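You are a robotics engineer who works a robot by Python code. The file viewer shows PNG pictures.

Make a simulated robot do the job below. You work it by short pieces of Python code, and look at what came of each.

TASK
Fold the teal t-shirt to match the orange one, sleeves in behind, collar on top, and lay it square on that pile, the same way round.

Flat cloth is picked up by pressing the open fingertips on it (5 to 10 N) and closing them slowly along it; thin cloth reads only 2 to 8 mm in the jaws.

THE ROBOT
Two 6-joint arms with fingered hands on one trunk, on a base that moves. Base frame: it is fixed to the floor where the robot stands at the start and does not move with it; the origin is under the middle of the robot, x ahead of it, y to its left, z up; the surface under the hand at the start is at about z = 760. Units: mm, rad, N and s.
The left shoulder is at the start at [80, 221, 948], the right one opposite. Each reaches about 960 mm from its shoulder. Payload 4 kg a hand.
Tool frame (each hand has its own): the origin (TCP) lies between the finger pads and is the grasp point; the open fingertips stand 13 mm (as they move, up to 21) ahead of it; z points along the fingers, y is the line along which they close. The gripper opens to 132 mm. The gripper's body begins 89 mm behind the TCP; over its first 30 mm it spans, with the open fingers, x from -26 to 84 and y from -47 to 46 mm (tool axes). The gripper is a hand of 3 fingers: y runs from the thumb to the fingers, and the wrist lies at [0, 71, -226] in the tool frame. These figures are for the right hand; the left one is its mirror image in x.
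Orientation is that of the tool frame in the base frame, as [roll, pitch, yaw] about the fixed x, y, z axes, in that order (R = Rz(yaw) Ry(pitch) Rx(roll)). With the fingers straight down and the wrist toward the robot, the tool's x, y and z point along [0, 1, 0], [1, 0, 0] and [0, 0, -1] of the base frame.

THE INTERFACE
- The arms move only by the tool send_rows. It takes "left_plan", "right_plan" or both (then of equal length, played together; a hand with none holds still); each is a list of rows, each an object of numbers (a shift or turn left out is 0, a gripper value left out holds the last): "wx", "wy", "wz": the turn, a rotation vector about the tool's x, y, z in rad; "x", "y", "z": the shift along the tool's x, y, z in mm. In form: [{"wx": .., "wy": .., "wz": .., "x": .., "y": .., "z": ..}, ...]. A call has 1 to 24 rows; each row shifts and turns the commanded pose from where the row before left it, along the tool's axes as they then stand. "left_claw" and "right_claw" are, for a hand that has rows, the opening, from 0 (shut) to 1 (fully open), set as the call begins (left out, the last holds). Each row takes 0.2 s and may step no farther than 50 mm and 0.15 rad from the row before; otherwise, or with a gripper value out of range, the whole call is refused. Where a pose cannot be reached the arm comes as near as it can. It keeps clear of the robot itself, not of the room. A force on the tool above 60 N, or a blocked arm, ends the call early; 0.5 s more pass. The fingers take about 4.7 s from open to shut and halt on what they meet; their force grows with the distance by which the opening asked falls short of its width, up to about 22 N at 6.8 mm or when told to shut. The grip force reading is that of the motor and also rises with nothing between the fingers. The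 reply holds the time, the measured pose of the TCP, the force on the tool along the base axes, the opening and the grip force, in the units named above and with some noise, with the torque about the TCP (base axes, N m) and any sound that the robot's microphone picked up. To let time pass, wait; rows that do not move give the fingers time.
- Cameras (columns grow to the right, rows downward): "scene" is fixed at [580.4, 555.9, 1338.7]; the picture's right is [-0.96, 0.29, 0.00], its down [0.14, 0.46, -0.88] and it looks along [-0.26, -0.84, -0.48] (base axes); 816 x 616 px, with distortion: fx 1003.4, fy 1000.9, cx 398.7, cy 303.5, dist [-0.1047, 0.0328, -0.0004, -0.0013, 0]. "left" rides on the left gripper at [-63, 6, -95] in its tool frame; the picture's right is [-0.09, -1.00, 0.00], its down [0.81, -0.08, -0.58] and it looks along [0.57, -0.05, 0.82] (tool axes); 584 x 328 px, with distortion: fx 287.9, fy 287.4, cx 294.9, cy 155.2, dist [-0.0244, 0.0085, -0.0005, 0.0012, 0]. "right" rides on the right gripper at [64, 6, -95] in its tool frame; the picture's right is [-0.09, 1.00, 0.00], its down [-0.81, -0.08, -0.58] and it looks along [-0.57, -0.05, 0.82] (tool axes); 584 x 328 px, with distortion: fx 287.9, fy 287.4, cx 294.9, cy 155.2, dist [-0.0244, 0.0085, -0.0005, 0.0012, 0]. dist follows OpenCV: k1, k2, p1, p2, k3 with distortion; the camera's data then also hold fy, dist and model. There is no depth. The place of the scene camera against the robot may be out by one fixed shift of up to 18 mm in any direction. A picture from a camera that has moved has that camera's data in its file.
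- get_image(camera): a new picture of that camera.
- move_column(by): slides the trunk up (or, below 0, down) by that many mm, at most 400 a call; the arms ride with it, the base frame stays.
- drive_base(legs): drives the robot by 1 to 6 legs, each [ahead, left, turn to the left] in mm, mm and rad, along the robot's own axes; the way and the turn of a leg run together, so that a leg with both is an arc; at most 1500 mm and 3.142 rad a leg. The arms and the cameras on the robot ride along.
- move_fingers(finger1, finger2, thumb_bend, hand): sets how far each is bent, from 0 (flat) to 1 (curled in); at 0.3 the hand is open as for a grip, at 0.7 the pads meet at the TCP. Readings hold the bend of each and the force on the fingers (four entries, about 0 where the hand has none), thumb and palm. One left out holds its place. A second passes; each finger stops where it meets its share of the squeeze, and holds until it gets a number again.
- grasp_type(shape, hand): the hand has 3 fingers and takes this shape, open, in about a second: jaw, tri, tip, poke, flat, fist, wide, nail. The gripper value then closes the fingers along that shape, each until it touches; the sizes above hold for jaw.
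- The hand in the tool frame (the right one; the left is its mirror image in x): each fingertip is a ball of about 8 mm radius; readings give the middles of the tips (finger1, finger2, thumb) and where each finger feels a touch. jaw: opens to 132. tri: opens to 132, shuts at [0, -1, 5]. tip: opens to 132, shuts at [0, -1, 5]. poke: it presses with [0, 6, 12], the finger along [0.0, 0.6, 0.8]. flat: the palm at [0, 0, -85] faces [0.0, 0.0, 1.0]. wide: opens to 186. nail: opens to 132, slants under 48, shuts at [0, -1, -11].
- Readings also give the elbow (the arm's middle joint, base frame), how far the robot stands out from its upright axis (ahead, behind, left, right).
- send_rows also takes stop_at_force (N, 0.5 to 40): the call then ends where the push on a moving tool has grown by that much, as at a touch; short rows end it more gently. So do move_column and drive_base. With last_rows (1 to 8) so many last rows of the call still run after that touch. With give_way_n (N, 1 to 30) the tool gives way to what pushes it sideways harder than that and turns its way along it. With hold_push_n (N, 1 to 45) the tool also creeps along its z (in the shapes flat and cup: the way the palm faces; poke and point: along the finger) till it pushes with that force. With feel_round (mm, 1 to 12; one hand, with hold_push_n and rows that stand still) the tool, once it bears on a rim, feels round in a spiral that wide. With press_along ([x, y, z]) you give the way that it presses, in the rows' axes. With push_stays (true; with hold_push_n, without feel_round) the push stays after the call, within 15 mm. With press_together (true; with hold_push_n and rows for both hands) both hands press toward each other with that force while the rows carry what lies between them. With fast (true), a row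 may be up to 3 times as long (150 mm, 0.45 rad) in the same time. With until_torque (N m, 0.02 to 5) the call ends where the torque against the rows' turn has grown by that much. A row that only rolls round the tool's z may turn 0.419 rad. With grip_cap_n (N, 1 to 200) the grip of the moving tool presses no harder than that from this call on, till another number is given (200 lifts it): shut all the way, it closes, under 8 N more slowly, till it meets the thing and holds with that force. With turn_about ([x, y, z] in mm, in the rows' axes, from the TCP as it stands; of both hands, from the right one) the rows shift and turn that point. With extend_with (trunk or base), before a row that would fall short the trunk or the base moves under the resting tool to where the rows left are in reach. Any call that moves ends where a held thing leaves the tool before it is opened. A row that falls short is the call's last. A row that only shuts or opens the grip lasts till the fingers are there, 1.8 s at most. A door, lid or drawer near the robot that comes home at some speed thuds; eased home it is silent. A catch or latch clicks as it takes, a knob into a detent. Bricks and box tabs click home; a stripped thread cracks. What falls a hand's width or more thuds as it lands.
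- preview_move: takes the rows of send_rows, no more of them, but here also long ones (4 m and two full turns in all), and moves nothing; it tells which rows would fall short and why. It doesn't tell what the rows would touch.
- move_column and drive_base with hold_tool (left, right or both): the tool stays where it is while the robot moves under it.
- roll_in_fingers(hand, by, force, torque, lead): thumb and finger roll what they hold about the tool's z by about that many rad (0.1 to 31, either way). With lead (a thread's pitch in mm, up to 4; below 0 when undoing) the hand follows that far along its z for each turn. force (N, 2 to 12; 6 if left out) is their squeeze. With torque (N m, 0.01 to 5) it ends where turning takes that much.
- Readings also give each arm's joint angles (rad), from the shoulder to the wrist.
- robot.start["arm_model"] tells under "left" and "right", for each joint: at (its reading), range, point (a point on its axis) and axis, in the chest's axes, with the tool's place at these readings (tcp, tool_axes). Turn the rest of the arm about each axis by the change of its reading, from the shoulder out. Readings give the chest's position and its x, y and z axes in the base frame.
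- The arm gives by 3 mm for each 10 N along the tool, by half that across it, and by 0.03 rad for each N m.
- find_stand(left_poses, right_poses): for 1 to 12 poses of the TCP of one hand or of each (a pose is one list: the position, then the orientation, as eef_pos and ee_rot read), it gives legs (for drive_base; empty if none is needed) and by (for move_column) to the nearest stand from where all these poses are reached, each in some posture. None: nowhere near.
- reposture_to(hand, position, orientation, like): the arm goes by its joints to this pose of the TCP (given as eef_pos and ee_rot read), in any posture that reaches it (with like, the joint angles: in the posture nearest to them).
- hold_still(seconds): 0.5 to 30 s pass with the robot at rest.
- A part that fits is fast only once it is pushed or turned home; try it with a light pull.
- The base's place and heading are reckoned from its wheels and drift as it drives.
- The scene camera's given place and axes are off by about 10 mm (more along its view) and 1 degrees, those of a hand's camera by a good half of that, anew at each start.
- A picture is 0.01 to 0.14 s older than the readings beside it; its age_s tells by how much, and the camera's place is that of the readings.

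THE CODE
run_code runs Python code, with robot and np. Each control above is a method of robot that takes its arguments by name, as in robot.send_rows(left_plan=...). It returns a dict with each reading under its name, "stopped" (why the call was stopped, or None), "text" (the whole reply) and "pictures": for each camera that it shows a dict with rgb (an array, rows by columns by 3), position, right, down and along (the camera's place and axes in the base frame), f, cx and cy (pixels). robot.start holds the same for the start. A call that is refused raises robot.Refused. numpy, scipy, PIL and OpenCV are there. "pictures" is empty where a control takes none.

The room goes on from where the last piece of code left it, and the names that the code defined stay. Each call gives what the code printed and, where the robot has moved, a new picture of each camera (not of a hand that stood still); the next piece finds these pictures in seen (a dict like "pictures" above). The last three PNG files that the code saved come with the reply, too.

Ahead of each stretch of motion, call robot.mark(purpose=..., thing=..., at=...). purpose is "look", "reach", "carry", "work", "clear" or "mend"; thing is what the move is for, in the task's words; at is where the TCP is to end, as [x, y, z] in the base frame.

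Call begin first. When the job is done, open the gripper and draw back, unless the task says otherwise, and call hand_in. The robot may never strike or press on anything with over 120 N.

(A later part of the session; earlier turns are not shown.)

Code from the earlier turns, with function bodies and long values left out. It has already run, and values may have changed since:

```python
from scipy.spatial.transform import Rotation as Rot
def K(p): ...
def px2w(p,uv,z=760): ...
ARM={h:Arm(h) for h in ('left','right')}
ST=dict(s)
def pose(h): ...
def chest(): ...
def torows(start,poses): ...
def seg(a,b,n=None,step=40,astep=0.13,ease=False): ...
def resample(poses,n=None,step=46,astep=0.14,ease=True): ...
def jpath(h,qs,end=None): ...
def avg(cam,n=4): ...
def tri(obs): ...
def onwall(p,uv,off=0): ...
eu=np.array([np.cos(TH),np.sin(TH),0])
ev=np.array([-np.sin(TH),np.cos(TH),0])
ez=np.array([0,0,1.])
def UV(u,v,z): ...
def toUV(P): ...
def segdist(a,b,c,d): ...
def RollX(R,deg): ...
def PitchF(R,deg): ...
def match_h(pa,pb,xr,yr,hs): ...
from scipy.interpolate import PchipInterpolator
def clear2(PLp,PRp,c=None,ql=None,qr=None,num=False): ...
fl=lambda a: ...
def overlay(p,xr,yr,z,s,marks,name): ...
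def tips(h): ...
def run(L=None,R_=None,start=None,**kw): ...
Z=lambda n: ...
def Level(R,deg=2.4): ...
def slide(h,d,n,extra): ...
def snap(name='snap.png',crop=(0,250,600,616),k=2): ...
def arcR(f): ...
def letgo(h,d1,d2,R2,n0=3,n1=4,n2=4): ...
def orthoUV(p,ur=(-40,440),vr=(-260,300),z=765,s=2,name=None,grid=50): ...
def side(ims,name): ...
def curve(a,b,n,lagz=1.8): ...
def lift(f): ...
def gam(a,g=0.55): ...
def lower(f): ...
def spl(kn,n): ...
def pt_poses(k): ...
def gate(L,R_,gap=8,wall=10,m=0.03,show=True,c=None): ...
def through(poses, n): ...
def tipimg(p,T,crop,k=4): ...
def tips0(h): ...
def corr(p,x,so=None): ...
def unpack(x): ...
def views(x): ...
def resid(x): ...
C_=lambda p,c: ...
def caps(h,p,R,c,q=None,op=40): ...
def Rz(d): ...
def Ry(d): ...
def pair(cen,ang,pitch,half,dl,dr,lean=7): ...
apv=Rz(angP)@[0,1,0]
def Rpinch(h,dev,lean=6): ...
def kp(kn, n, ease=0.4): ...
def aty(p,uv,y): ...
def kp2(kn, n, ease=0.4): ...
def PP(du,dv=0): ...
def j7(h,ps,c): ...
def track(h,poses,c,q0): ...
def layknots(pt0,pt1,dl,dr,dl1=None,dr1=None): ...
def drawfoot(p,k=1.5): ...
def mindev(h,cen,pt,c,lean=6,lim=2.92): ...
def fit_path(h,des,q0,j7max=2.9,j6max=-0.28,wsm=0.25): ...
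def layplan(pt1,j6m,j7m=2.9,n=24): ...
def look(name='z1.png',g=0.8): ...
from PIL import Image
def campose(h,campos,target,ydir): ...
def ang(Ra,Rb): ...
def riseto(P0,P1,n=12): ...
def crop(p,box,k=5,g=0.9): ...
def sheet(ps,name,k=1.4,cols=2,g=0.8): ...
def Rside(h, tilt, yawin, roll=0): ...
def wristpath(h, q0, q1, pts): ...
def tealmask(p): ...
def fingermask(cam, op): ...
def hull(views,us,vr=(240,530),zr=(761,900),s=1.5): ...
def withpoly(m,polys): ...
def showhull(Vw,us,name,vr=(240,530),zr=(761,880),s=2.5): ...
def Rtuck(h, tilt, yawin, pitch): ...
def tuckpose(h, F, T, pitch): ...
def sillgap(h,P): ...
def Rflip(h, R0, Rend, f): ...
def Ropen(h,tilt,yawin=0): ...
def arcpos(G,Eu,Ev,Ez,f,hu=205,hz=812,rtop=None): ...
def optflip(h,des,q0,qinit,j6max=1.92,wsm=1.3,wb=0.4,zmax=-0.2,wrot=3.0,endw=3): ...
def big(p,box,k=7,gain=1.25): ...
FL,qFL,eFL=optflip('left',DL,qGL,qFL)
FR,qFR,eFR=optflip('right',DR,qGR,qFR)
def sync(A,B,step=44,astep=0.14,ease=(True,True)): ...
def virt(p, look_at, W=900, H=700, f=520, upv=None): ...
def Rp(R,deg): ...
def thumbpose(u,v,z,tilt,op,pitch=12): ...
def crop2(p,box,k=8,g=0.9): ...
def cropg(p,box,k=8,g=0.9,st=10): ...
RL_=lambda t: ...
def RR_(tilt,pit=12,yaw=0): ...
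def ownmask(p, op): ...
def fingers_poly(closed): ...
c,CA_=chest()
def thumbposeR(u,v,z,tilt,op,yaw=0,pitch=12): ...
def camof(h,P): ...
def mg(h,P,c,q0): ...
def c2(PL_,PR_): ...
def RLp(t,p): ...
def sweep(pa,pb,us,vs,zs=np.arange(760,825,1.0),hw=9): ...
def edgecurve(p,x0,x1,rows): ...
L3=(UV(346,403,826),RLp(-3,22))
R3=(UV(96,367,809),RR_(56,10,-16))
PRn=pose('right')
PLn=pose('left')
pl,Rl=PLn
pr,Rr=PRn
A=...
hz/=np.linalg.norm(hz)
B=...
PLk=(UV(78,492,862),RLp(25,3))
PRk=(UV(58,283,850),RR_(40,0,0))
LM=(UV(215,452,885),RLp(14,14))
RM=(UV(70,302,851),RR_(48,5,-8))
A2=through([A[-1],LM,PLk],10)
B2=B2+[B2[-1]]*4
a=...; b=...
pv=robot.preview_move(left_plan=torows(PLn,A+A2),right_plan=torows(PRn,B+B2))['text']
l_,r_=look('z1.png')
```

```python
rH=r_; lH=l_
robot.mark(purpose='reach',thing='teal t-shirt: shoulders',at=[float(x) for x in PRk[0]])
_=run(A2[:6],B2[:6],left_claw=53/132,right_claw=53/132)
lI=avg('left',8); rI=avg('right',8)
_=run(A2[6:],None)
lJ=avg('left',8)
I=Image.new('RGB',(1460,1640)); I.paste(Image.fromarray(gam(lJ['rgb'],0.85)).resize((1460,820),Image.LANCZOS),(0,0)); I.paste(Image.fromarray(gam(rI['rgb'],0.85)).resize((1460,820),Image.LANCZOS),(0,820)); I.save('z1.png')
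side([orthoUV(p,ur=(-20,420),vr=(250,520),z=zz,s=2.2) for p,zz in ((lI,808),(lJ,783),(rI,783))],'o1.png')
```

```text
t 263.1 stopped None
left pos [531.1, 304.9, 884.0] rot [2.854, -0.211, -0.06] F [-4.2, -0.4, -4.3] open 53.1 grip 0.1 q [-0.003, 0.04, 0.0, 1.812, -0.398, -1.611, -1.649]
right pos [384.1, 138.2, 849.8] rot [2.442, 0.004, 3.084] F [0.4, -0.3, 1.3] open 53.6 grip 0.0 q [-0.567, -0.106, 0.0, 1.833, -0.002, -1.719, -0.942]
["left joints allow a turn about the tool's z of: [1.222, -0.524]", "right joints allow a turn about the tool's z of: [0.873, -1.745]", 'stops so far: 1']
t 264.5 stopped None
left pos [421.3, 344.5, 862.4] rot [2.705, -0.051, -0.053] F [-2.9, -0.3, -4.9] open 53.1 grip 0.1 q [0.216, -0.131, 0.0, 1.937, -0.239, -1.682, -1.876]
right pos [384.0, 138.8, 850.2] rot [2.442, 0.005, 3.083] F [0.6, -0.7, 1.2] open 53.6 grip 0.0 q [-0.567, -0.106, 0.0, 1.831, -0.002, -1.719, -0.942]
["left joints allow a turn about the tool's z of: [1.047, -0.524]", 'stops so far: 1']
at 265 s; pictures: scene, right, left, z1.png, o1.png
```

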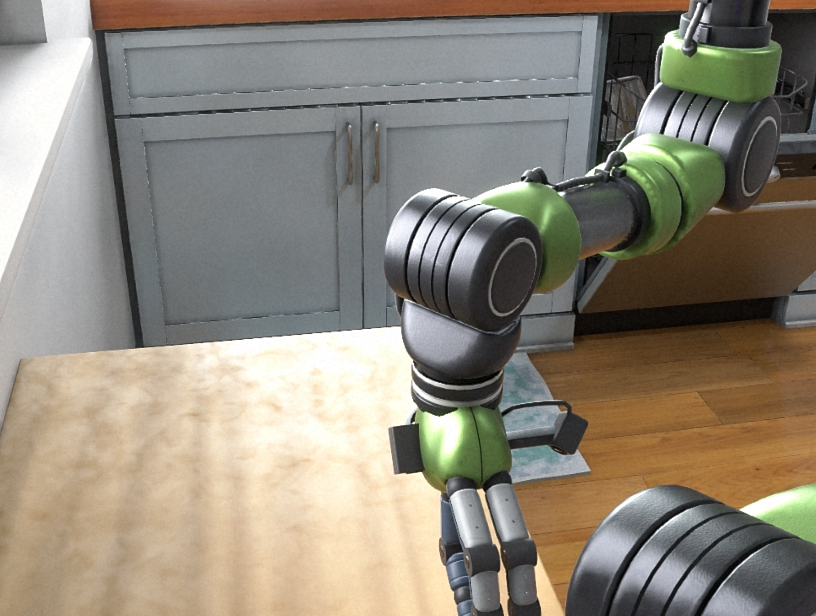

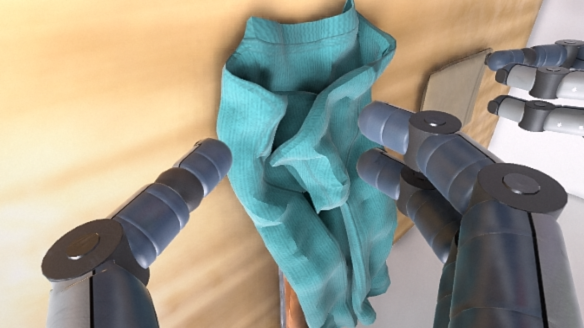

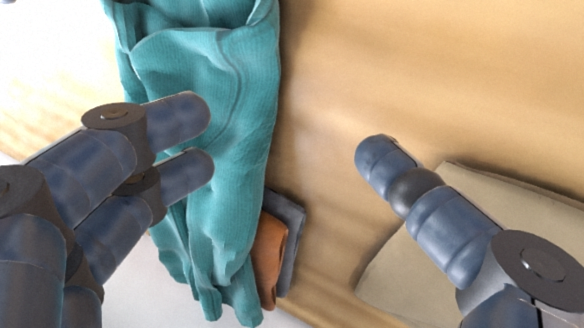

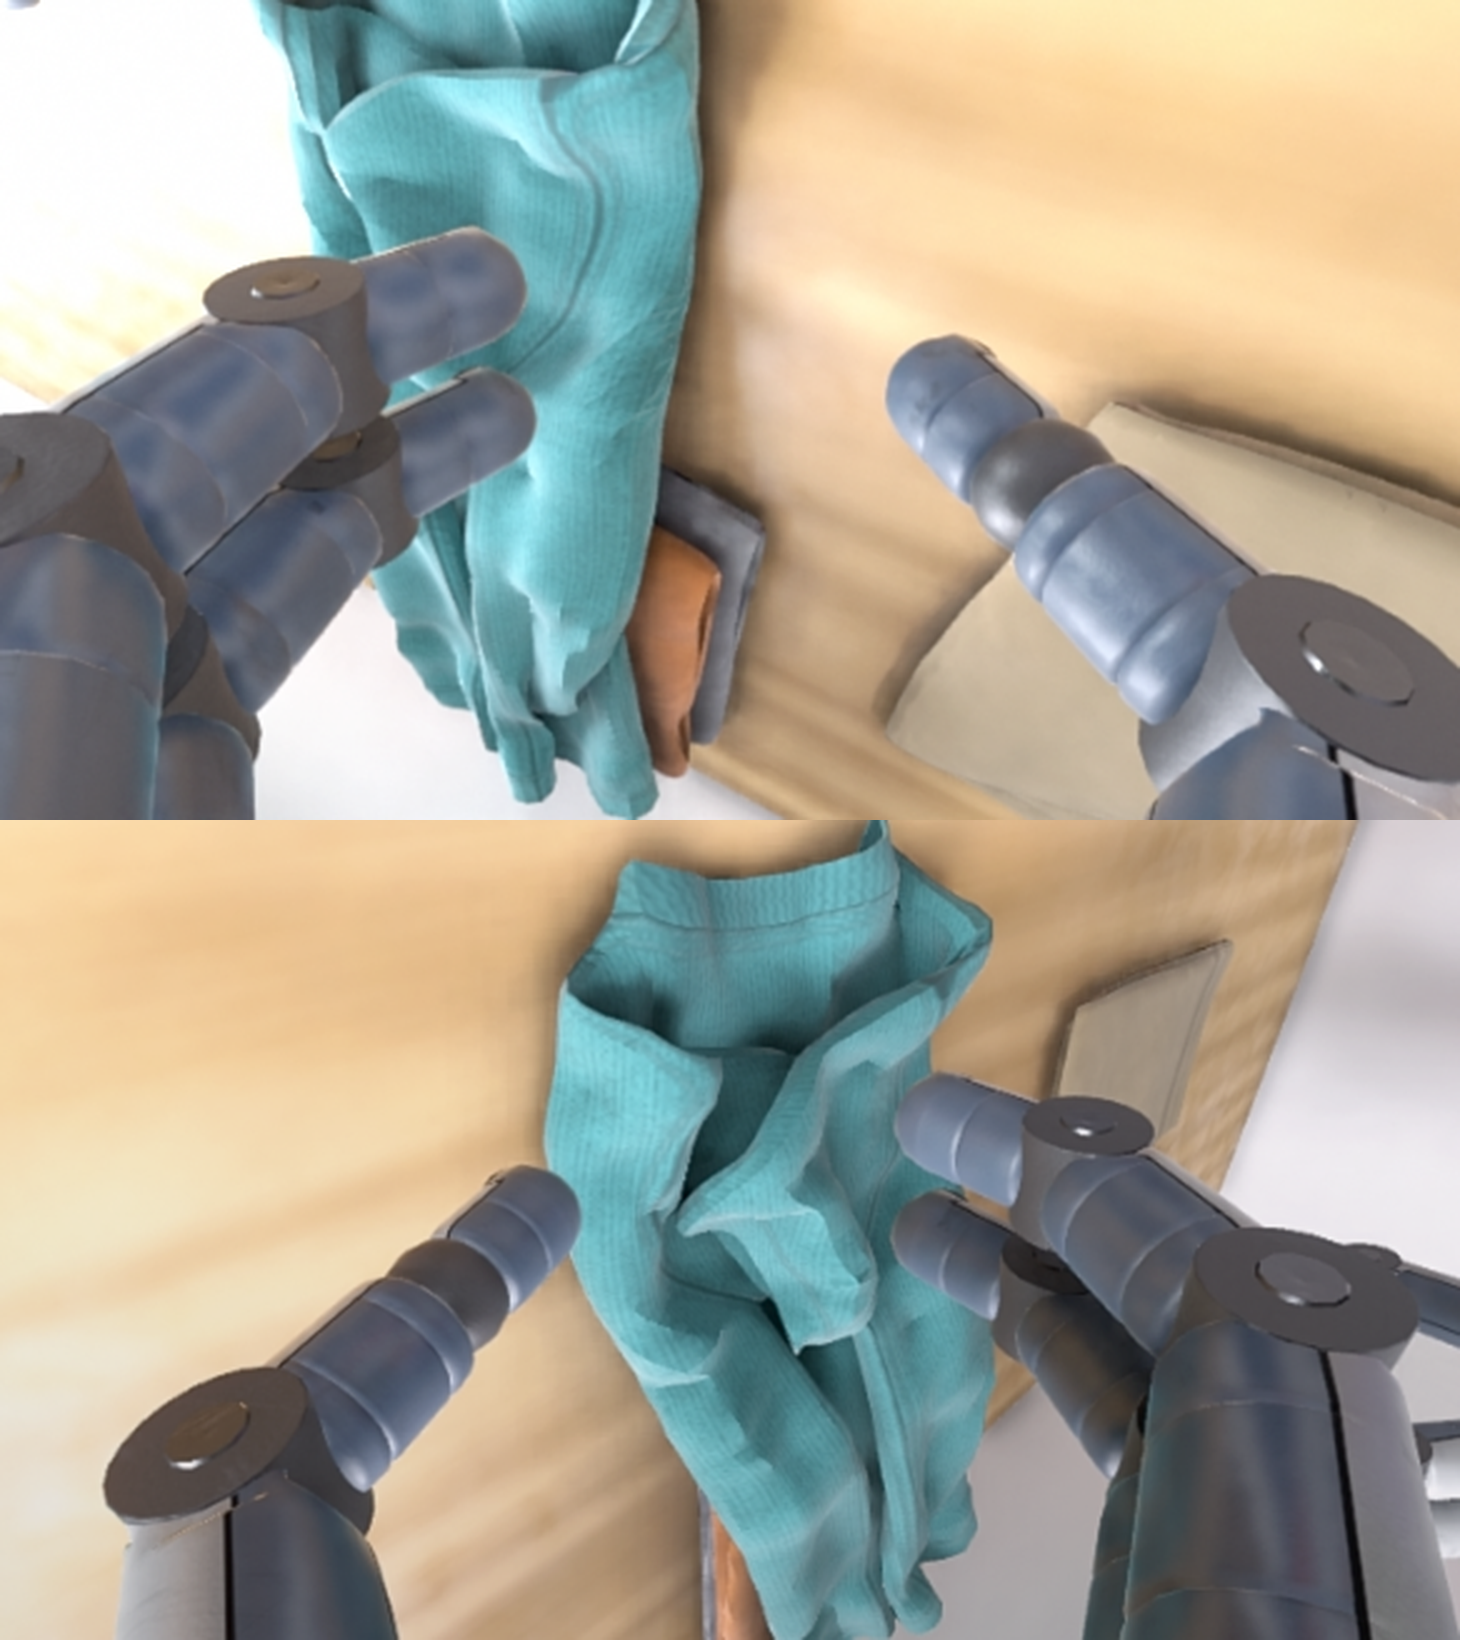

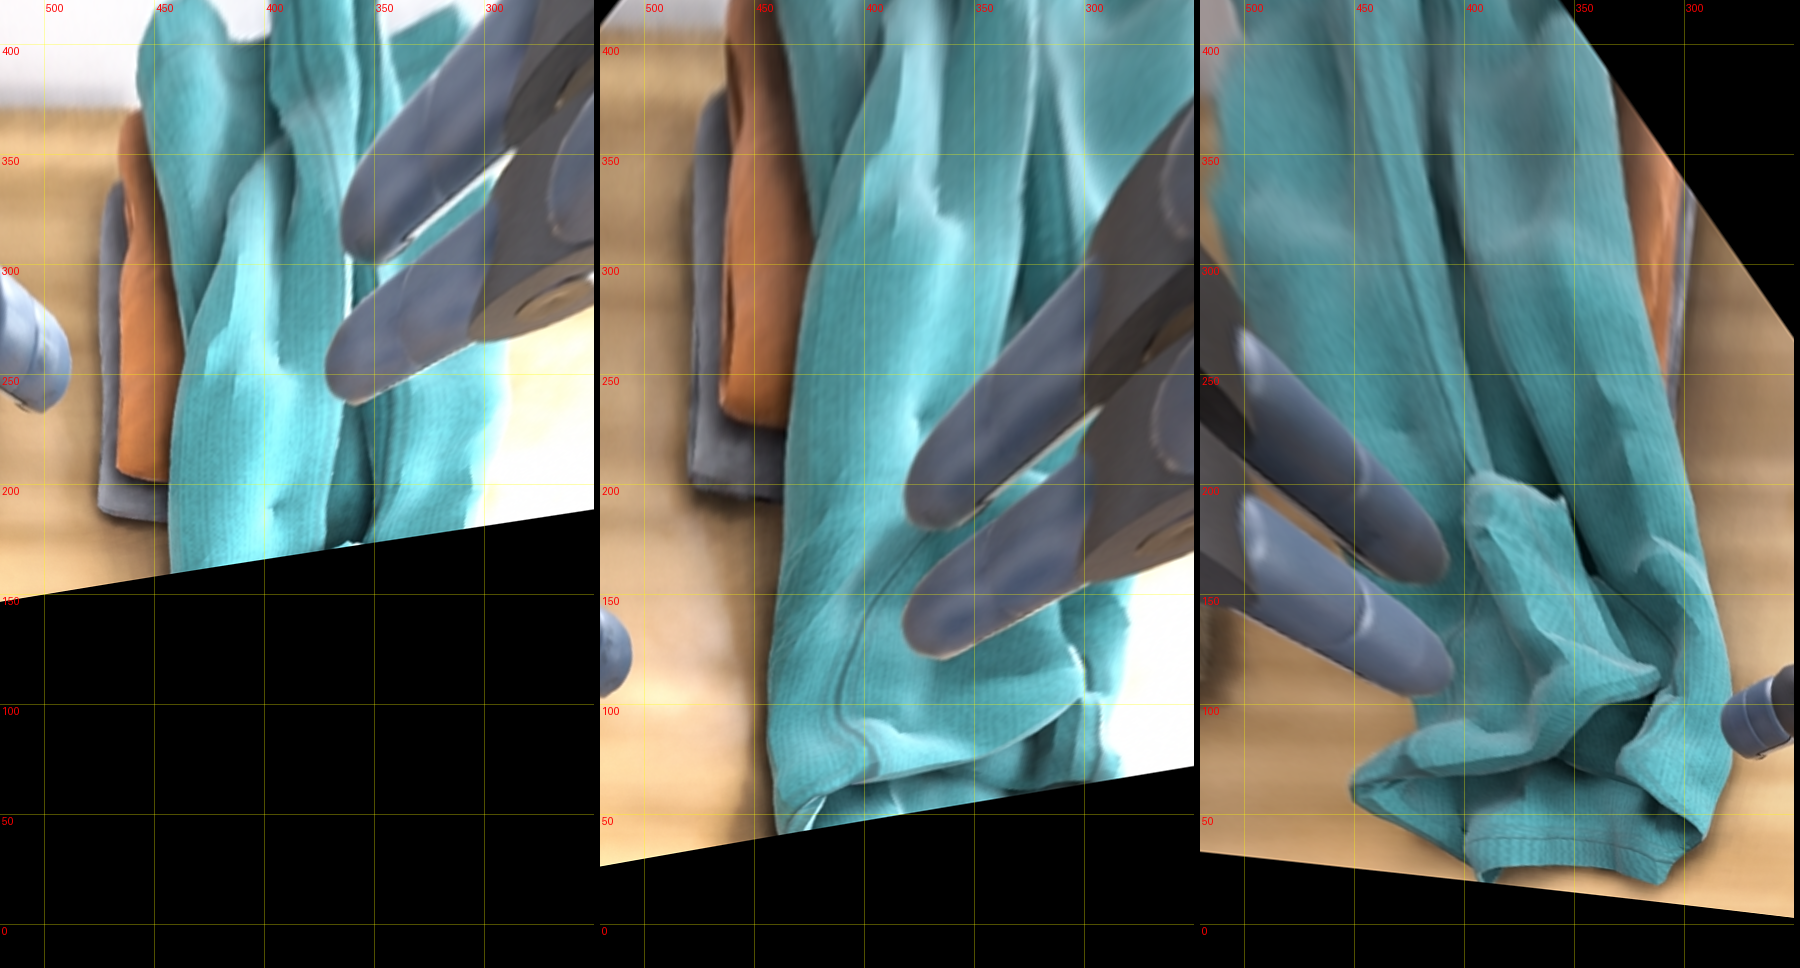

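```python
rI=avg('right',12); lJ=avg('left',12)
side([cropg(rI,(205,0,415,170),k=5,g=0.9),cropg(rH,(50,0,330,170),k=3,g=0.7)],'v.png')
cropg(lJ,(90,0,310,130),k=7,g=1.1).save('o1.png')
for p in (rH,rI,lI,lJ): print(np.round(toUV(np.array(p['position']))[0]),round(p['position'][2]))
us=[130,115,100,85,70,55,40]; vs=[275,285,295,305,315,325,335]
H=sweep(rH,rI,us,vs,hw=7)
print('   ',vs)
for i,u in enumerate(us): print(u,['%d(%.2f)'%(H[i,j,0],H[i,j,1]) for j in range(len(vs))])
```

```text
[ -9. 272.] 888
[ -4. 224.] 926
[107. 480.] 960
[  7. 523.] 947
    [275, 285, 295, 305, 315, 325, 335]
130 ['788(0.36)', '800(0.17)', '816(0.45)', '799(0.52)', '776(0.52)', '777(0.72)', '777(0.45)']
115 ['785(0.44)', '809(0.29)', '824(0.59)', '817(0.51)', '781(0.90)', '781(0.82)', '776(0.69)']
100 ['817(0.47)', '817(0.34)', '783(0.75)', '782(0.93)', '782(0.96)', '776(0.91)', '790(0.88)']
85 ['805(0.12)', '764(0.17)', '777(0.80)', '788(0.83)', '790(0.93)', '791(0.93)', '795(0.96)']
70 ['768(0.91)', '761(0.92)', '777(0.75)', '801(0.88)', '796(0.95)', '795(0.87)', '800(0.90)']
55 ['779(0.79)', '764(0.91)', '784(0.78)', '792(0.86)', '794(0.84)', '773(0.80)', '773(0.88)']
40 ['811(0.12)', '777(0.17)', '760(0.72)', '772(0.76)', '775(0.93)', '810(0.77)', '813(0.63)']
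at 265 s; pictures: v.png, o1.png
```

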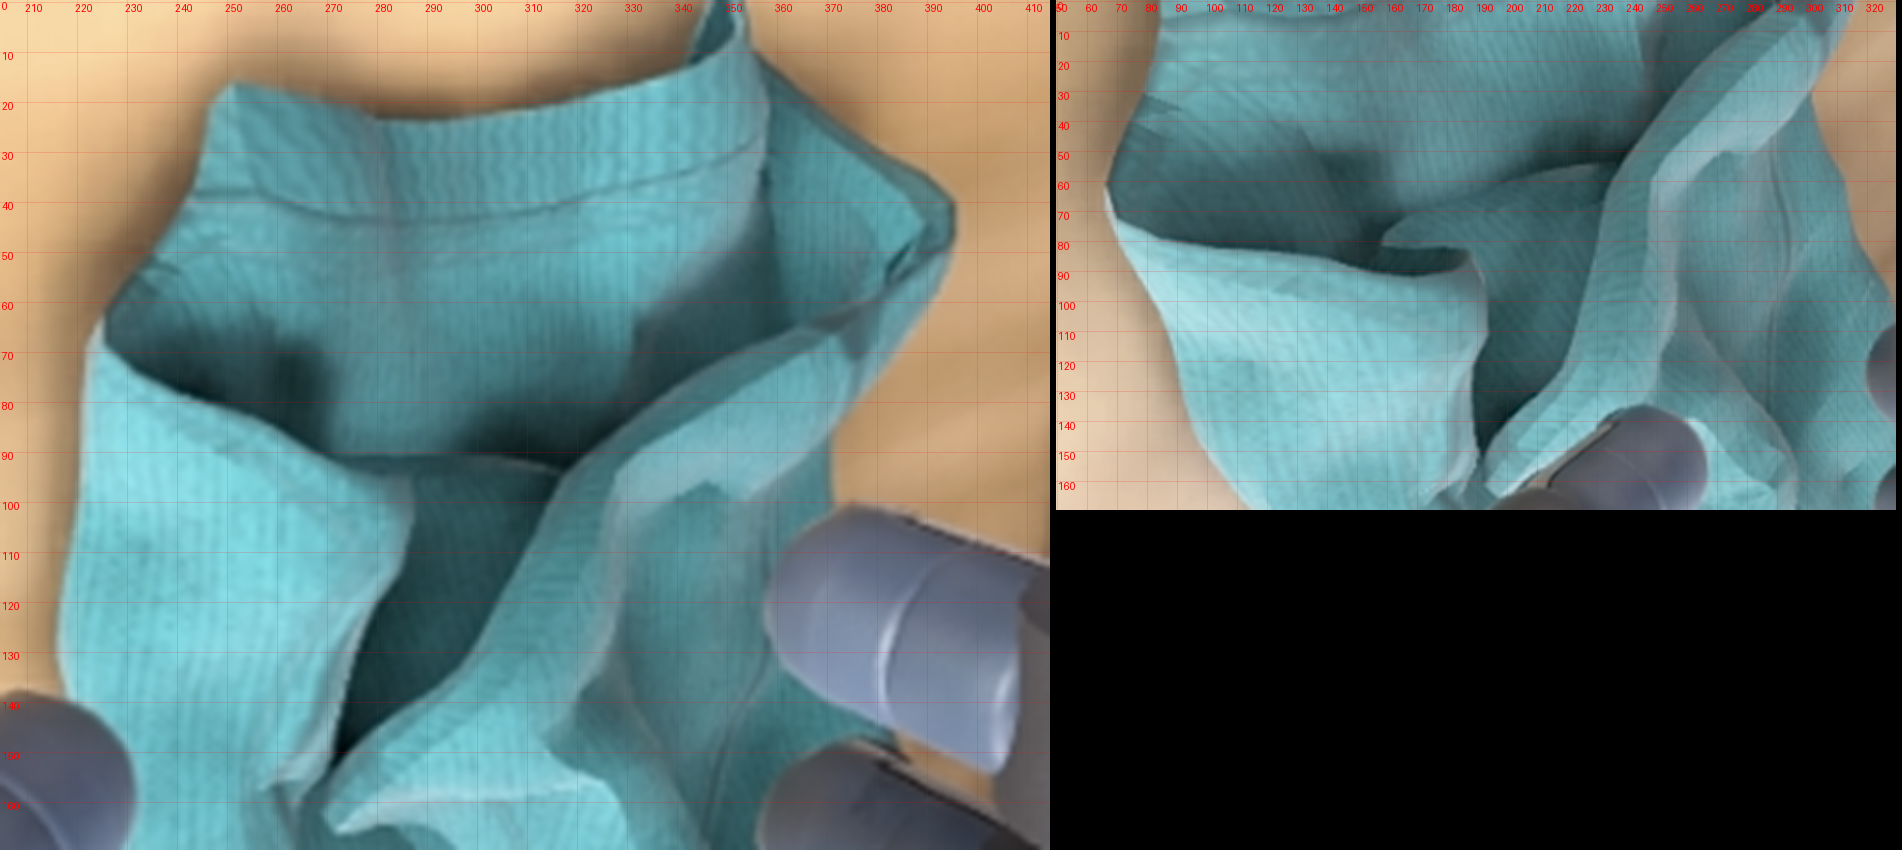

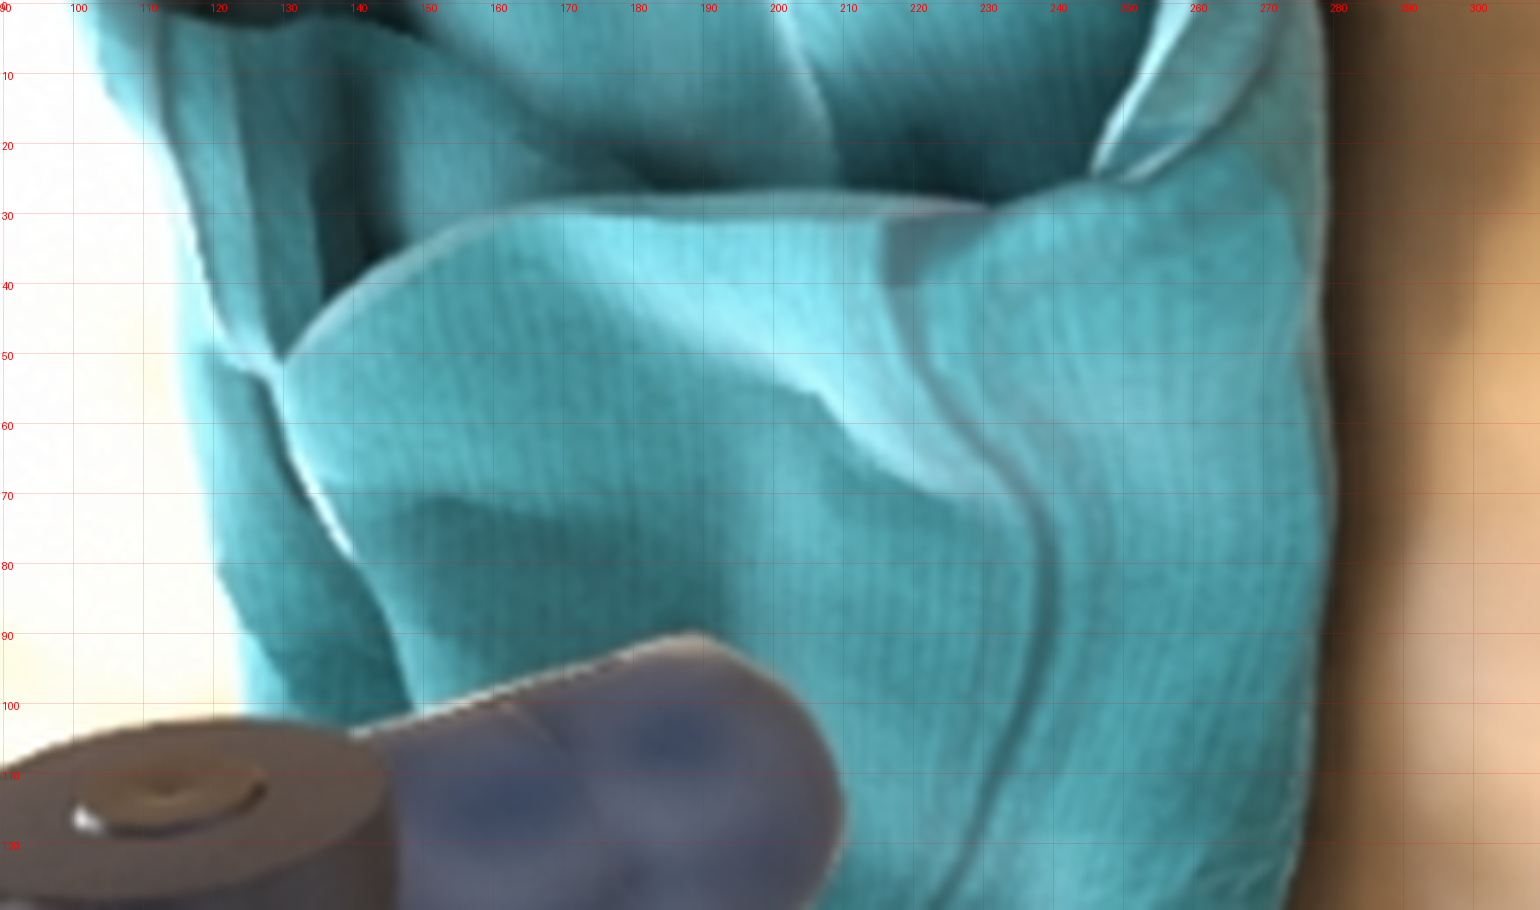

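```python
T_=lambda nm,*o:print(nm,*[(np.round(toUV(X)[0],1),round(X[2],1),[tuple(x) for x in e]) for X,e in [tri([(p,np.array(uv,float)) for p,uv in o])]])
T_('Rcorner',(rI,(224,66)),(rH,(67,62)))
T_('Rpleat',(rI,(286,95)),(rH,(186,83)))
T_('Lseam top',(rI,(373,63)),(lJ,(231,29)))
T_('Lseam top2',(rI,(371,66)),(lJ,(216,30)))
T_('Lknob',(rI,(388,46)),(lJ,(246,24)))
T_('Ltip',(rI,(272,165)),(lJ,(129,52)))
T_('Lkink',(rI,(345,96)),(lJ,(206,55)))
T_('Lseam mid',(rI,(358,115)),(lJ,(239,80)))
T_('Rpleat2',(rI,(257,157)),(lJ,(122,50)))
# left outline from the two sides
for uv in [(277,0),(278,25),(277,45),(279,70),(277,100),(273,130)]:
    print('lJ',uv,[tuple(int(x) for x in toUV(px2w(lJ,[uv],z)[0])[0]) for z in (765,772,780,790)])
for uv in [(395,43),(388,62),(378,76),(371,90),(371,100)]:
    print('rI',uv,[tuple(int(x) for x in toUV(px2w(rI,[uv],z)[0])[0]) for z in (772,780,790,800)])
for uv in [(252,16),(350,0),(300,23),(243,38),(224,64),(221,90),(217,125),(226,175)]:
    print('rI',uv,[tuple(int(x) for x in toUV(px2w(rI,[uv],z)[0])[0]) for z in (765,772,780,790)])
```

```text
Rcorner (array([ 42.9, 297.3]), np.float64(770.3), [(np.float64(-0.2), np.float64(-0.3)), (np.float64(0.7), np.float64(0.3))])
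Rpleat (array([ 63.8, 324.6]), np.float64(790.9), [(np.float64(-0.3), np.float64(-0.1)), (np.float64(0.5), np.float64(0.1))])
Lseam top (array([ 62.9, 411. ]), np.float64(790.4), [(np.float64(-0.4), np.float64(-2.4)), (np.float64(-0.7), np.float64(2.9))])
Lseam top2 (array([ 63.4, 403.1]), np.float64(794.8), [(np.float64(-0.2), np.float64(-1.2)), (np.float64(-0.3), np.float64(1.5))])
Lknob (array([ 54.6, 424.8]), np.float64(793.6), [(np.float64(0.0), np.float64(0.4)), (np.float64(0.1), np.float64(-0.5))])
Ltip (array([104.3, 307.3]), np.float64(790.1), [(np.float64(-2.2), np.float64(-5.8)), (np.float64(-1.9), np.float64(4.7))])
Lkink (array([ 85.3, 385.9]), np.float64(785.5), [(np.float64(-0.1), np.float64(-0.2)), (np.float64(-0.0), np.float64(0.2))])
Lseam mid (array([105.7, 407.4]), np.float64(779.9), [(np.float64(-2.0), np.float64(-6.1)), (np.float64(-2.8), np.float64(7.0))])
Rpleat2 (array([100.7, 299.7]), np.float64(787.4), [(np.float64(0.3), np.float64(0.8)), (np.float64(0.3), np.float64(-0.7))])
lJ (277, 0) [(44, 429), (43, 433), (41, 437), (39, 442)]
lJ (278, 25) [(59, 431), (57, 434), (55, 438), (52, 443)]
lJ (277, 45) [(72, 431), (70, 435), (67, 439), (63, 444)]
lJ (279, 70) [(89, 434), (86, 438), (83, 441), (78, 446)]
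lJ (277, 100) [(114, 434), (110, 438), (105, 442), (99, 447)]
lJ (273, 130) [(143, 433), (137, 436), (131, 440), (124, 445)]
rI (395, 43) [(63, 467), (59, 455), (55, 439), (50, 423)]
rI (388, 62) [(78, 460), (74, 447), (69, 432), (63, 417)]
rI (378, 76) [(88, 446), (83, 434), (77, 420), (71, 406)]
rI (371, 90) [(99, 437), (94, 426), (87, 412), (80, 398)]
rI (371, 100) [(109, 438), (104, 427), (96, 413), (89, 399)]
rI (252, 16) [(20, 323), (19, 319), (18, 314), (16, 308)]
rI (350, 0) [(22, 411), (20, 403), (19, 394), (17, 382)]
rI (300, 23) [(30, 361), (28, 355), (27, 348), (25, 339)]
rI (243, 38) [(31, 315), (30, 311), (28, 307), (26, 301)]
rI (224, 64) [(43, 300), (41, 296), (39, 293), (36, 288)]
rI (221, 90) [(58, 294), (55, 291), (52, 288), (48, 283)]
rI (217, 125) [(79, 286), (75, 284), (71, 281), (66, 277)]
rI (226, 175) [(119, 284), (113, 281), (107, 278), (99, 275)]
at 265 s; pictures: none, as the robot has not moved
```

```python
PRn=pose('right'); PLn=pose('left'); c0=chest()[0]; print(c0, CA_)
qR=np.array(ST['right_joint angles']); qL=np.array(ST['left_joint angles'])
print(np.round(qFL[[0,6,12,18,23]],2)); print(np.round(qFR[[0,6,12,18,23]],2))
GL=thumbpose(70,435,772,32,0,10); GR=thumbposeR(70,287,772,32,0,-6,10)
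print(toUV(GL[0]),GL[0],toUV(GR[0]),GR[0])
def Rend(h,tilt,pit,yaw=0): return Rp(Rside(h,tilt,yaw,0),pit)
for dz in (0,-40,-60,-85):
    c=c0+ez*dz
    print('dz',dz,'start',c2(GL,GR))
    for tl,pl_,tr,pr_ in ((45,18,45,24),(50,22,52,28)):
        EL=(UV(345,456,836),Rend('left',tl,pl_)); ER=(UV(345,312,836),Rend('right',tr,pr_))
        ql=[q for q in ARM['left'].ik(*EL,c,lim=False) if abs(q[0])<1.87 and q[5]<0]; qr=[q for q in ARM['right'].ik(*ER,c,lim=False) if abs(q[0])<1.87 and q[5]<0]
        print('   end',tl,pl_,tr,pr_,np.round(ql[0],2) if ql else None,np.round(qr[0],2) if qr else None,clear2(EL,ER,c),sillgap('right',ER))
c=c0
print(ARM['left'].rg,ARM['right'].rg)
```

```text
[   9.6   84.  1430.5] [[ 1. -0.  0.]
 [ 0.  1.  0.]
 [-0. -0.  1.]]
[[ 0.37  0.43  0.    1.05  1.46 -1.6   1.21]
 [ 0.47  0.2   0.    1.46  1.61 -1.81  0.76]
 [ 0.62 -0.12  0.    1.88  1.39 -1.92  0.12]
 [ 0.75 -0.28  0.    2.01  0.75 -1.92 -1.02]
 [ 0.44 -0.16  0.    1.92  0.07 -1.84 -1.61]]
[[-0.3   0.16  0.    1.47  1.18 -0.69  1.48]
 [-0.2   0.03  0.    1.63  1.63 -1.11  0.67]
 [-0.14  0.    0.    1.72  1.44 -1.74  0.19]
 [-0.26 -0.08  0.    1.86  0.85 -1.92 -0.43]
 [-0.58 -0.08  0.    1.86  0.14 -1.86 -0.56]]
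[[ 69.13 430.4 ]] [407.86 284.36 780.68] [[ 69.62 291.66]] [395.77 146.15 780.68]
dz 0 start gap 47 f/f mL 0.64 mR 0.43 wall 340 297 | mL 0.64 mR 0.43
   end 45 18 45 24 None None ('unreach', True, True) 0
   end 50 22 52 28 None None ('unreach', True, True) 0
dz -40 start gap 47 f/f mL 0.52 mR 0.31 wall 340 297 | mL 0.52 mR 0.31
   end 45 18 45 24 None [-0.14  0.53  0.    0.7   1.57 -1.33  0.82] ('unreach', True, False) 0
   end 50 22 52 28 None [-0.11  0.68  0.    0.33  1.68 -1.46  0.52] ('unreach', True, False) 0
dz -60 start gap 47 f/f mL 0.47 mR 0.25 wall 340 297 | mL 0.47 mR 0.25
   end 45 18 45 24 None [-0.14  0.49  0.    0.83  1.55 -1.33  0.91] ('unreach', True, False) 0
   end 50 22 52 28 None [-0.11  0.57  0.    0.61  1.66 -1.44  0.68] ('unreach', True, False) 0
dz -85 start gap 47 f/f mL 0.39 mR 0.18 wall 340 297 | mL 0.39 mR 0.18
   end 45 18 45 24 None [-0.14  0.46  0.    0.96  1.53 -1.34  1.01] ('unreach', True, False) 0
   end 50 22 52 28 None [-0.11  0.51  0.    0.8   1.64 -1.43  0.81] ('unreach', True, False) 0
[[-1.87  1.87]
 [-1.15  2.16]
 [ 0.    0.  ]
 [ 0.03  2.57]
 [-2.86  2.86]
 [-2.01  2.01]
 [-3.    3.  ]] [[-1.87  1.87]
 [-1.15  2.16]
 [ 0.    0.  ]
 [ 0.03  2.57]
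 [-2.86  2.86]
 [-2.01  2.01]
 [-3.    3.  ]]
at 265 s; pictures: none, as the robot has not moved
```

```python
def ikq(h,P,c):
    s=[q for q in ARM[h].ik(*P,c,lim=False) if abs(q[0])<1.87 and q[5]<0]
    return s[0] if s else None
for dz in (-60,-85):
  c=c0+ez*dz; print('dz',dz)
  for t,p,y in ((45,18,15),(45,25,15),(40,25,10),(35,25,10),(35,20,20),(45,25,25),(45,32,15),(55,25,20),(55,32,20),(55,20,30)):
    EL=(UV(345,456,836),Rend('left',t,p,y)); ER=(UV(345,312,836),Rend('right',t,p,y))
    ql=ikq('left',EL,c); qr=ikq('right',ER,c)
    print('  ',t,p,y,'L',None if ql is None else np.round(ql[[3,4,5,6]],2),'R',None if qr is None else np.round(qr[[3,4,5,6]],2),'sill',sillgap('right',ER),'wallL',sillgap('left',EL), clear2(EL,ER,c) if ql is not None and qr is not None else '')
c=c0
```

```text
dz -60
   45 18 15 L [ 0.52  1.52 -1.68  0.86] R [ 1.    1.68 -1.09  1.03] sill 2 wallL 52 gap 81 th/th mL 0.32 mR 0.92 wall 55 2
   45 25 15 L [ 0.52  1.54 -1.7   0.72] R [ 1.    1.73 -1.09  0.87] sill 8 wallL 60 gap 81 th/th mL 0.30 mR 0.91 wall 65 11
   40 25 10 L [ 0.66  1.44 -1.69  0.81] R [ 1.05  1.56 -1.1   0.99] sill 1 wallL 54 gap 77 th/th mL 0.31 mR 0.91 wall 59 2
   35 25 10 L [ 0.84  1.39 -1.64  0.91] R [ 1.13  1.44 -1.03  1.11] sill 2 wallL 56 gap 74 th/th mL 0.37 mR 0.97 wall 61 2
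   35 20 20 L [ 0.96  1.45 -1.51  1.07] R [ 1.19  1.48 -0.87  1.22] sill 4 wallL 61 gap 76 th/th mL 0.50 mR 1.14 wall 65 8
   45 25 25 L [ 0.73  1.67 -1.58  0.81] R [ 1.06  1.89 -0.93  0.78] sill 21 wallL 77 gap 84 th/th mL 0.42 mR 0.97 wall 74 27
   45 32 15 L [ 0.48  1.56 -1.73  0.57] R [ 0.98  1.78 -1.11  0.7 ] sill 17 wallL 68 gap 81 th/th mL 0.28 mR 0.90 wall 69 19
   55 25 20 L None R [ 0.77  1.99 -1.23  0.61] sill 21 wallL 64 
   55 32 20 L None R [ 0.7   2.02 -1.29  0.44] sill 26 wallL 70 
   55 20 30 L [ 0.36  1.81 -1.67  0.67] R [ 0.91  2.14 -1.04  0.63] sill 33 wallL 79 gap 92 th/th mL 0.33 mR 0.72 wall 74 39
dz -85
   45 18 15 L [ 0.73  1.53 -1.69  0.99] R [ 1.11  1.63 -1.08  1.13] sill 2 wallL 52 gap 81 th/th mL 0.32 mR 0.93 wall 55 2
   45 25 15 L [ 0.73  1.56 -1.71  0.86] R [ 1.11  1.68 -1.08  0.97] sill 8 wallL 60 gap 81 th/th mL 0.30 mR 0.92 wall 65 11
   40 25 10 L [ 0.82  1.45 -1.71  0.92] R [ 1.16  1.52 -1.1   1.09] sill 1 wallL 54 gap 77 th/th mL 0.30 mR 0.91 wall 59 2
   35 25 10 L [ 0.97  1.39 -1.65  1.  ] R [ 1.23  1.4  -1.05  1.2 ] sill 2 wallL 56 gap 74 th/th mL 0.35 mR 0.96 wall 61 2
   35 20 20 L [ 1.07  1.44 -1.52  1.16] R [ 1.29  1.42 -0.87  1.33] sill 4 wallL 61 gap 76 th/th mL 0.49 mR 1.13 wall 65 8
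   45 25 25 L [ 0.89  1.67 -1.57  0.92] R [ 1.17  1.83 -0.9   0.89] sill 21 wallL 77 gap 84 th/th mL 0.44 mR 1.03 wall 74 27
   45 32 15 L [ 0.71  1.59 -1.73  0.72] R [ 1.1   1.74 -1.09  0.8 ] sill 17 wallL 68 gap 81 th/th mL 0.28 mR 0.91 wall 69 19
   55 25 20 L None R [ 0.93  1.96 -1.19  0.72] sill 21 wallL 64 
   55 32 20 L None R [ 0.88  1.99 -1.24  0.56] sill 26 wallL 70 
   55 20 30 L [ 0.68  1.82 -1.63  0.86] R [ 1.04  2.09 -0.98  0.73] sill 33 wallL 79 gap 92 th/th mL 0.38 mR 0.77 wall 74 39
at 265 s; pictures: none, as the robot has not moved
```

```python
print('old',[sillgap('right',P) for P in FR])
def arc2(G,E,n=24,hu=208,hz=808,rt=158,r45=None):
    u0,v0=toUV(G)[0]; u1,v1=toUV(E)[0]
    a0=np.arctan2(G[2]-hz,u0-hu)%(2*np.pi); a1=np.arctan2(E[2]-hz,u1-hu)
    r0=np.hypot(G[2]-hz,u0-hu); r1=np.hypot(E[2]-hz,u1-hu)
    if r45 is None: r45=0.93*(rt+r1)/2
    fr=PchipInterpolator([a1,np.radians(45),np.radians(95),np.radians(140),a0],[r1,r45,rt,(rt+r0)/2,r0])
    out=[]
    for f in np.arange(1,n+1)/n:
        a=a0+(a1-a0)*f; r=float(fr(a)); out.append(UV(hu+r*np.cos(a),v0+(v1-v0)*min(1,f*1.5),hz+r*np.sin(a)))
    return out
def Rflip2(R0,Re,f,g):
    A=Rot.from_rotvec(apv*np.pi*f).as_matrix(); A1=Rot.from_rotvec(apv*np.pi).as_matrix()
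    w=Rot.from_matrix((A1@R0).T@Re).as_rotvec()
    return A@R0@Rot.from_rotvec(w*g).as_matrix()
c=c0-ez*75
def plan(GL,GR,EL,ER,qL0,qR0,n=24,**kw):
    res=[]
    for h,G,E,q0,qi in (('left',GL,EL,qL0,qFL[::-1]),('right',GR,ER,qR0,qFR[::-1])):
        ps=arc2(G[0],E[0],n,**kw); des=[(p,Rflip2(G[1],E[1],(i+1)/n,(i+1)/n)) for i,p in enumerate(ps)]
        res.append(optflip(h,des,q0,np.array(qi),endw=6))
    return res
qL0=track('left',[GL],c,qL)[0]; qR0=track('right',[GR],c,qR)[0]
EL=(UV(343,455,838),Rend('left',42,24,16)); ER=(UV(343,314,838),Rend('right',50,30,22))
(GLp,qGL,eL),(GRp,qGR,eR)=plan(GL,GR,EL,ER,qL0,qR0)
for i in range(24):
    a,b=GLp[i],GRp[i]
    print(i,np.round(toUV(a[0])[0]),round(a[0][2]),np.round(eL[i]),'|',np.round(toUV(b[0])[0]),np.round(eR[i]),'sill',sillgap('right',b),sillgap('left',a),clear2(a,b,c,qGL[i],qGR[i]),round(ang(GLp[i-1][1] if i else GL[1],a[1])),round(ang(GRp[i-1][1] if i else GR[1],b[1])))
```

```text
old [30, 41, 50, 61, 75, 90, 108, 127, 147, 167, 183, 196, 209, 215, 222, 230, 238, 247, 256, 264, 271, 278, 285, 292]
0 [ 66. 432.] 799 [-8. -4. -4.] | [ 66. 293.] [ 2.  3. -3.] sill 297 359 gap 52 f/f mL 0.31 mR 0.17 wall 347 289 11 9
1 [ 65. 433.] 817 [-16.  -7.  -9.] | [ 65. 294.] [ 4.  5. -6.] sill 287 362 gap 57 f/f mL 0.21 mR 0.14 wall 350 274 11 9
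2 [ 66. 435.] 836 [-24.  -9. -14.] | [ 66. 296.] [  6.   7. -10.] sill 277 367 gap 64 f/f mL 0.14 mR 0.11 wall 346 256 11 9
3 [ 69. 437.] 855 [-32. -11. -21.] | [ 70. 297.] [  8.   8. -14.] sill 267 374 gap 72 f/f mL 0.10 mR 0.10 wall 341 240 11 9
4 [ 76. 438.] 873 [-38. -13. -29.] | [ 76. 299.] [ 10.   8. -18.] sill 258 382 gap 81 f/f mL 0.09 mR 0.09 wall 334 226 12 9
5 [ 84. 440.] 890 [-42. -16. -37.] | [ 84. 300.] [ 12.   8. -21.] sill 249 388 gap 89 f/f mL 0.09 mR 0.09 wall 324 214 12 9
6 [ 95. 441.] 906 [-43. -19. -45.] | [ 95. 301.] [ 13.   8. -24.] sill 240 390 gap 98 f/f mL 0.09 mR 0.09 wall 313 202 12 9
7 [107. 443.] 921 [-41. -22. -53.] | [108. 303.] [ 14.   8. -25.] sill 230 388 gap 102 th/f mL 0.09 mR 0.09 wall 300 190 12 8
8 [122. 444.] 935 [-38. -22. -58.] | [122. 304.] [ 15.   8. -26.] sill 220 381 gap 99 th/f mL 0.09 mR 0.09 wall 285 177 11 8
9 [138. 446.] 946 [-33. -21. -62.] | [138. 306.] [ 17.   8. -25.] sill 208 369 gap 95 th/th mL 0.09 mR 0.09 wall 268 163 11 8
10 [156. 447.] 956 [-29. -18. -62.] | [156. 307.] [ 18.   8. -25.] sill 195 348 gap 92 th/th mL 0.09 mR 0.10 wall 249 149 10 8
11 [176. 449.] 962 [-24. -14. -60.] | [176. 308.] [ 19.   7. -24.] sill 183 323 gap 89 th/th mL 0.09 mR 0.13 wall 229 135 9 8
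12 [196. 450.] 966 [-20. -10. -56.] | [196. 310.] [ 19.   7. -24.] sill 171 294 gap 87 th/th mL 0.09 mR 0.17 wall 208 123 8 8
13 [216. 452.] 964 [-16.  -7. -51.] | [216. 311.] [ 19.   6. -24.] sill 156 265 gap 85 th/th mL 0.10 mR 0.24 wall 187 113 7 8
14 [236. 453.] 959 [-13.  -4. -46.] | [236. 313.] [ 18.   5. -23.] sill 137 237 gap 84 th/th mL 0.12 mR 0.31 wall 168 107 7 8
15 [254. 455.] 950 [-10.  -2. -40.] | [254. 314.] [ 17.   3. -22.] sill 122 211 gap 83 th/th mL 0.14 mR 0.38 wall 150 92 6 7
16 [270. 455.] 939 [ -7.  -1. -35.] | [270. 314.] [ 15.   2. -21.] sill 103 187 gap 82 th/th mL 0.16 mR 0.46 wall 135 79 6 7
17 [284. 455.] 926 [ -5.   0. -29.] | [284. 314.] [ 12.   1. -19.] sill 82 166 gap 82 th/th mL 0.18 mR 0.53 wall 122 70 6 7
18 [297. 455.] 914 [ -4.   1. -24.] | [297. 314.] [ 10.  -1. -16.] sill 66 145 gap 81 th/th mL 0.21 mR 0.59 wall 110 65 6 6
19 [310. 455.] 901 [ -3.   2. -19.] | [310. 314.] [  8.  -2. -13.] sill 53 125 gap 81 th/th mL 0.23 mR 0.66 wall 99 63 6 6
20 [321. 455.] 887 [ -2.   2. -14.] | [321. 314.] [  5.  -2. -10.] sill 40 107 gap 81 th/th mL 0.26 mR 0.72 wall 89 50 6 6
21 [330. 455.] 871 [-1.  2. -9.] | [330. 314.] [ 3. -3. -7.] sill 30 91 gap 80 th/th mL 0.29 mR 0.78 wall 82 39 6 6
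22 [338. 455.] 855 [ 0.  2. -4.] | [338. 314.] [ 1. -2. -3.] sill 30 77 gap 80 th/th mL 0.32 mR 0.83 wall 77 31 6 6
23 [343. 455.] 838 [1. 2. 0.] | [343. 314.] [-0. -2.  1.] sill 26 66 gap 80 th/th mL 0.35 mR 0.89 wall 70 31 6 6
at 265 s; pictures: none, as the robot has not moved
```

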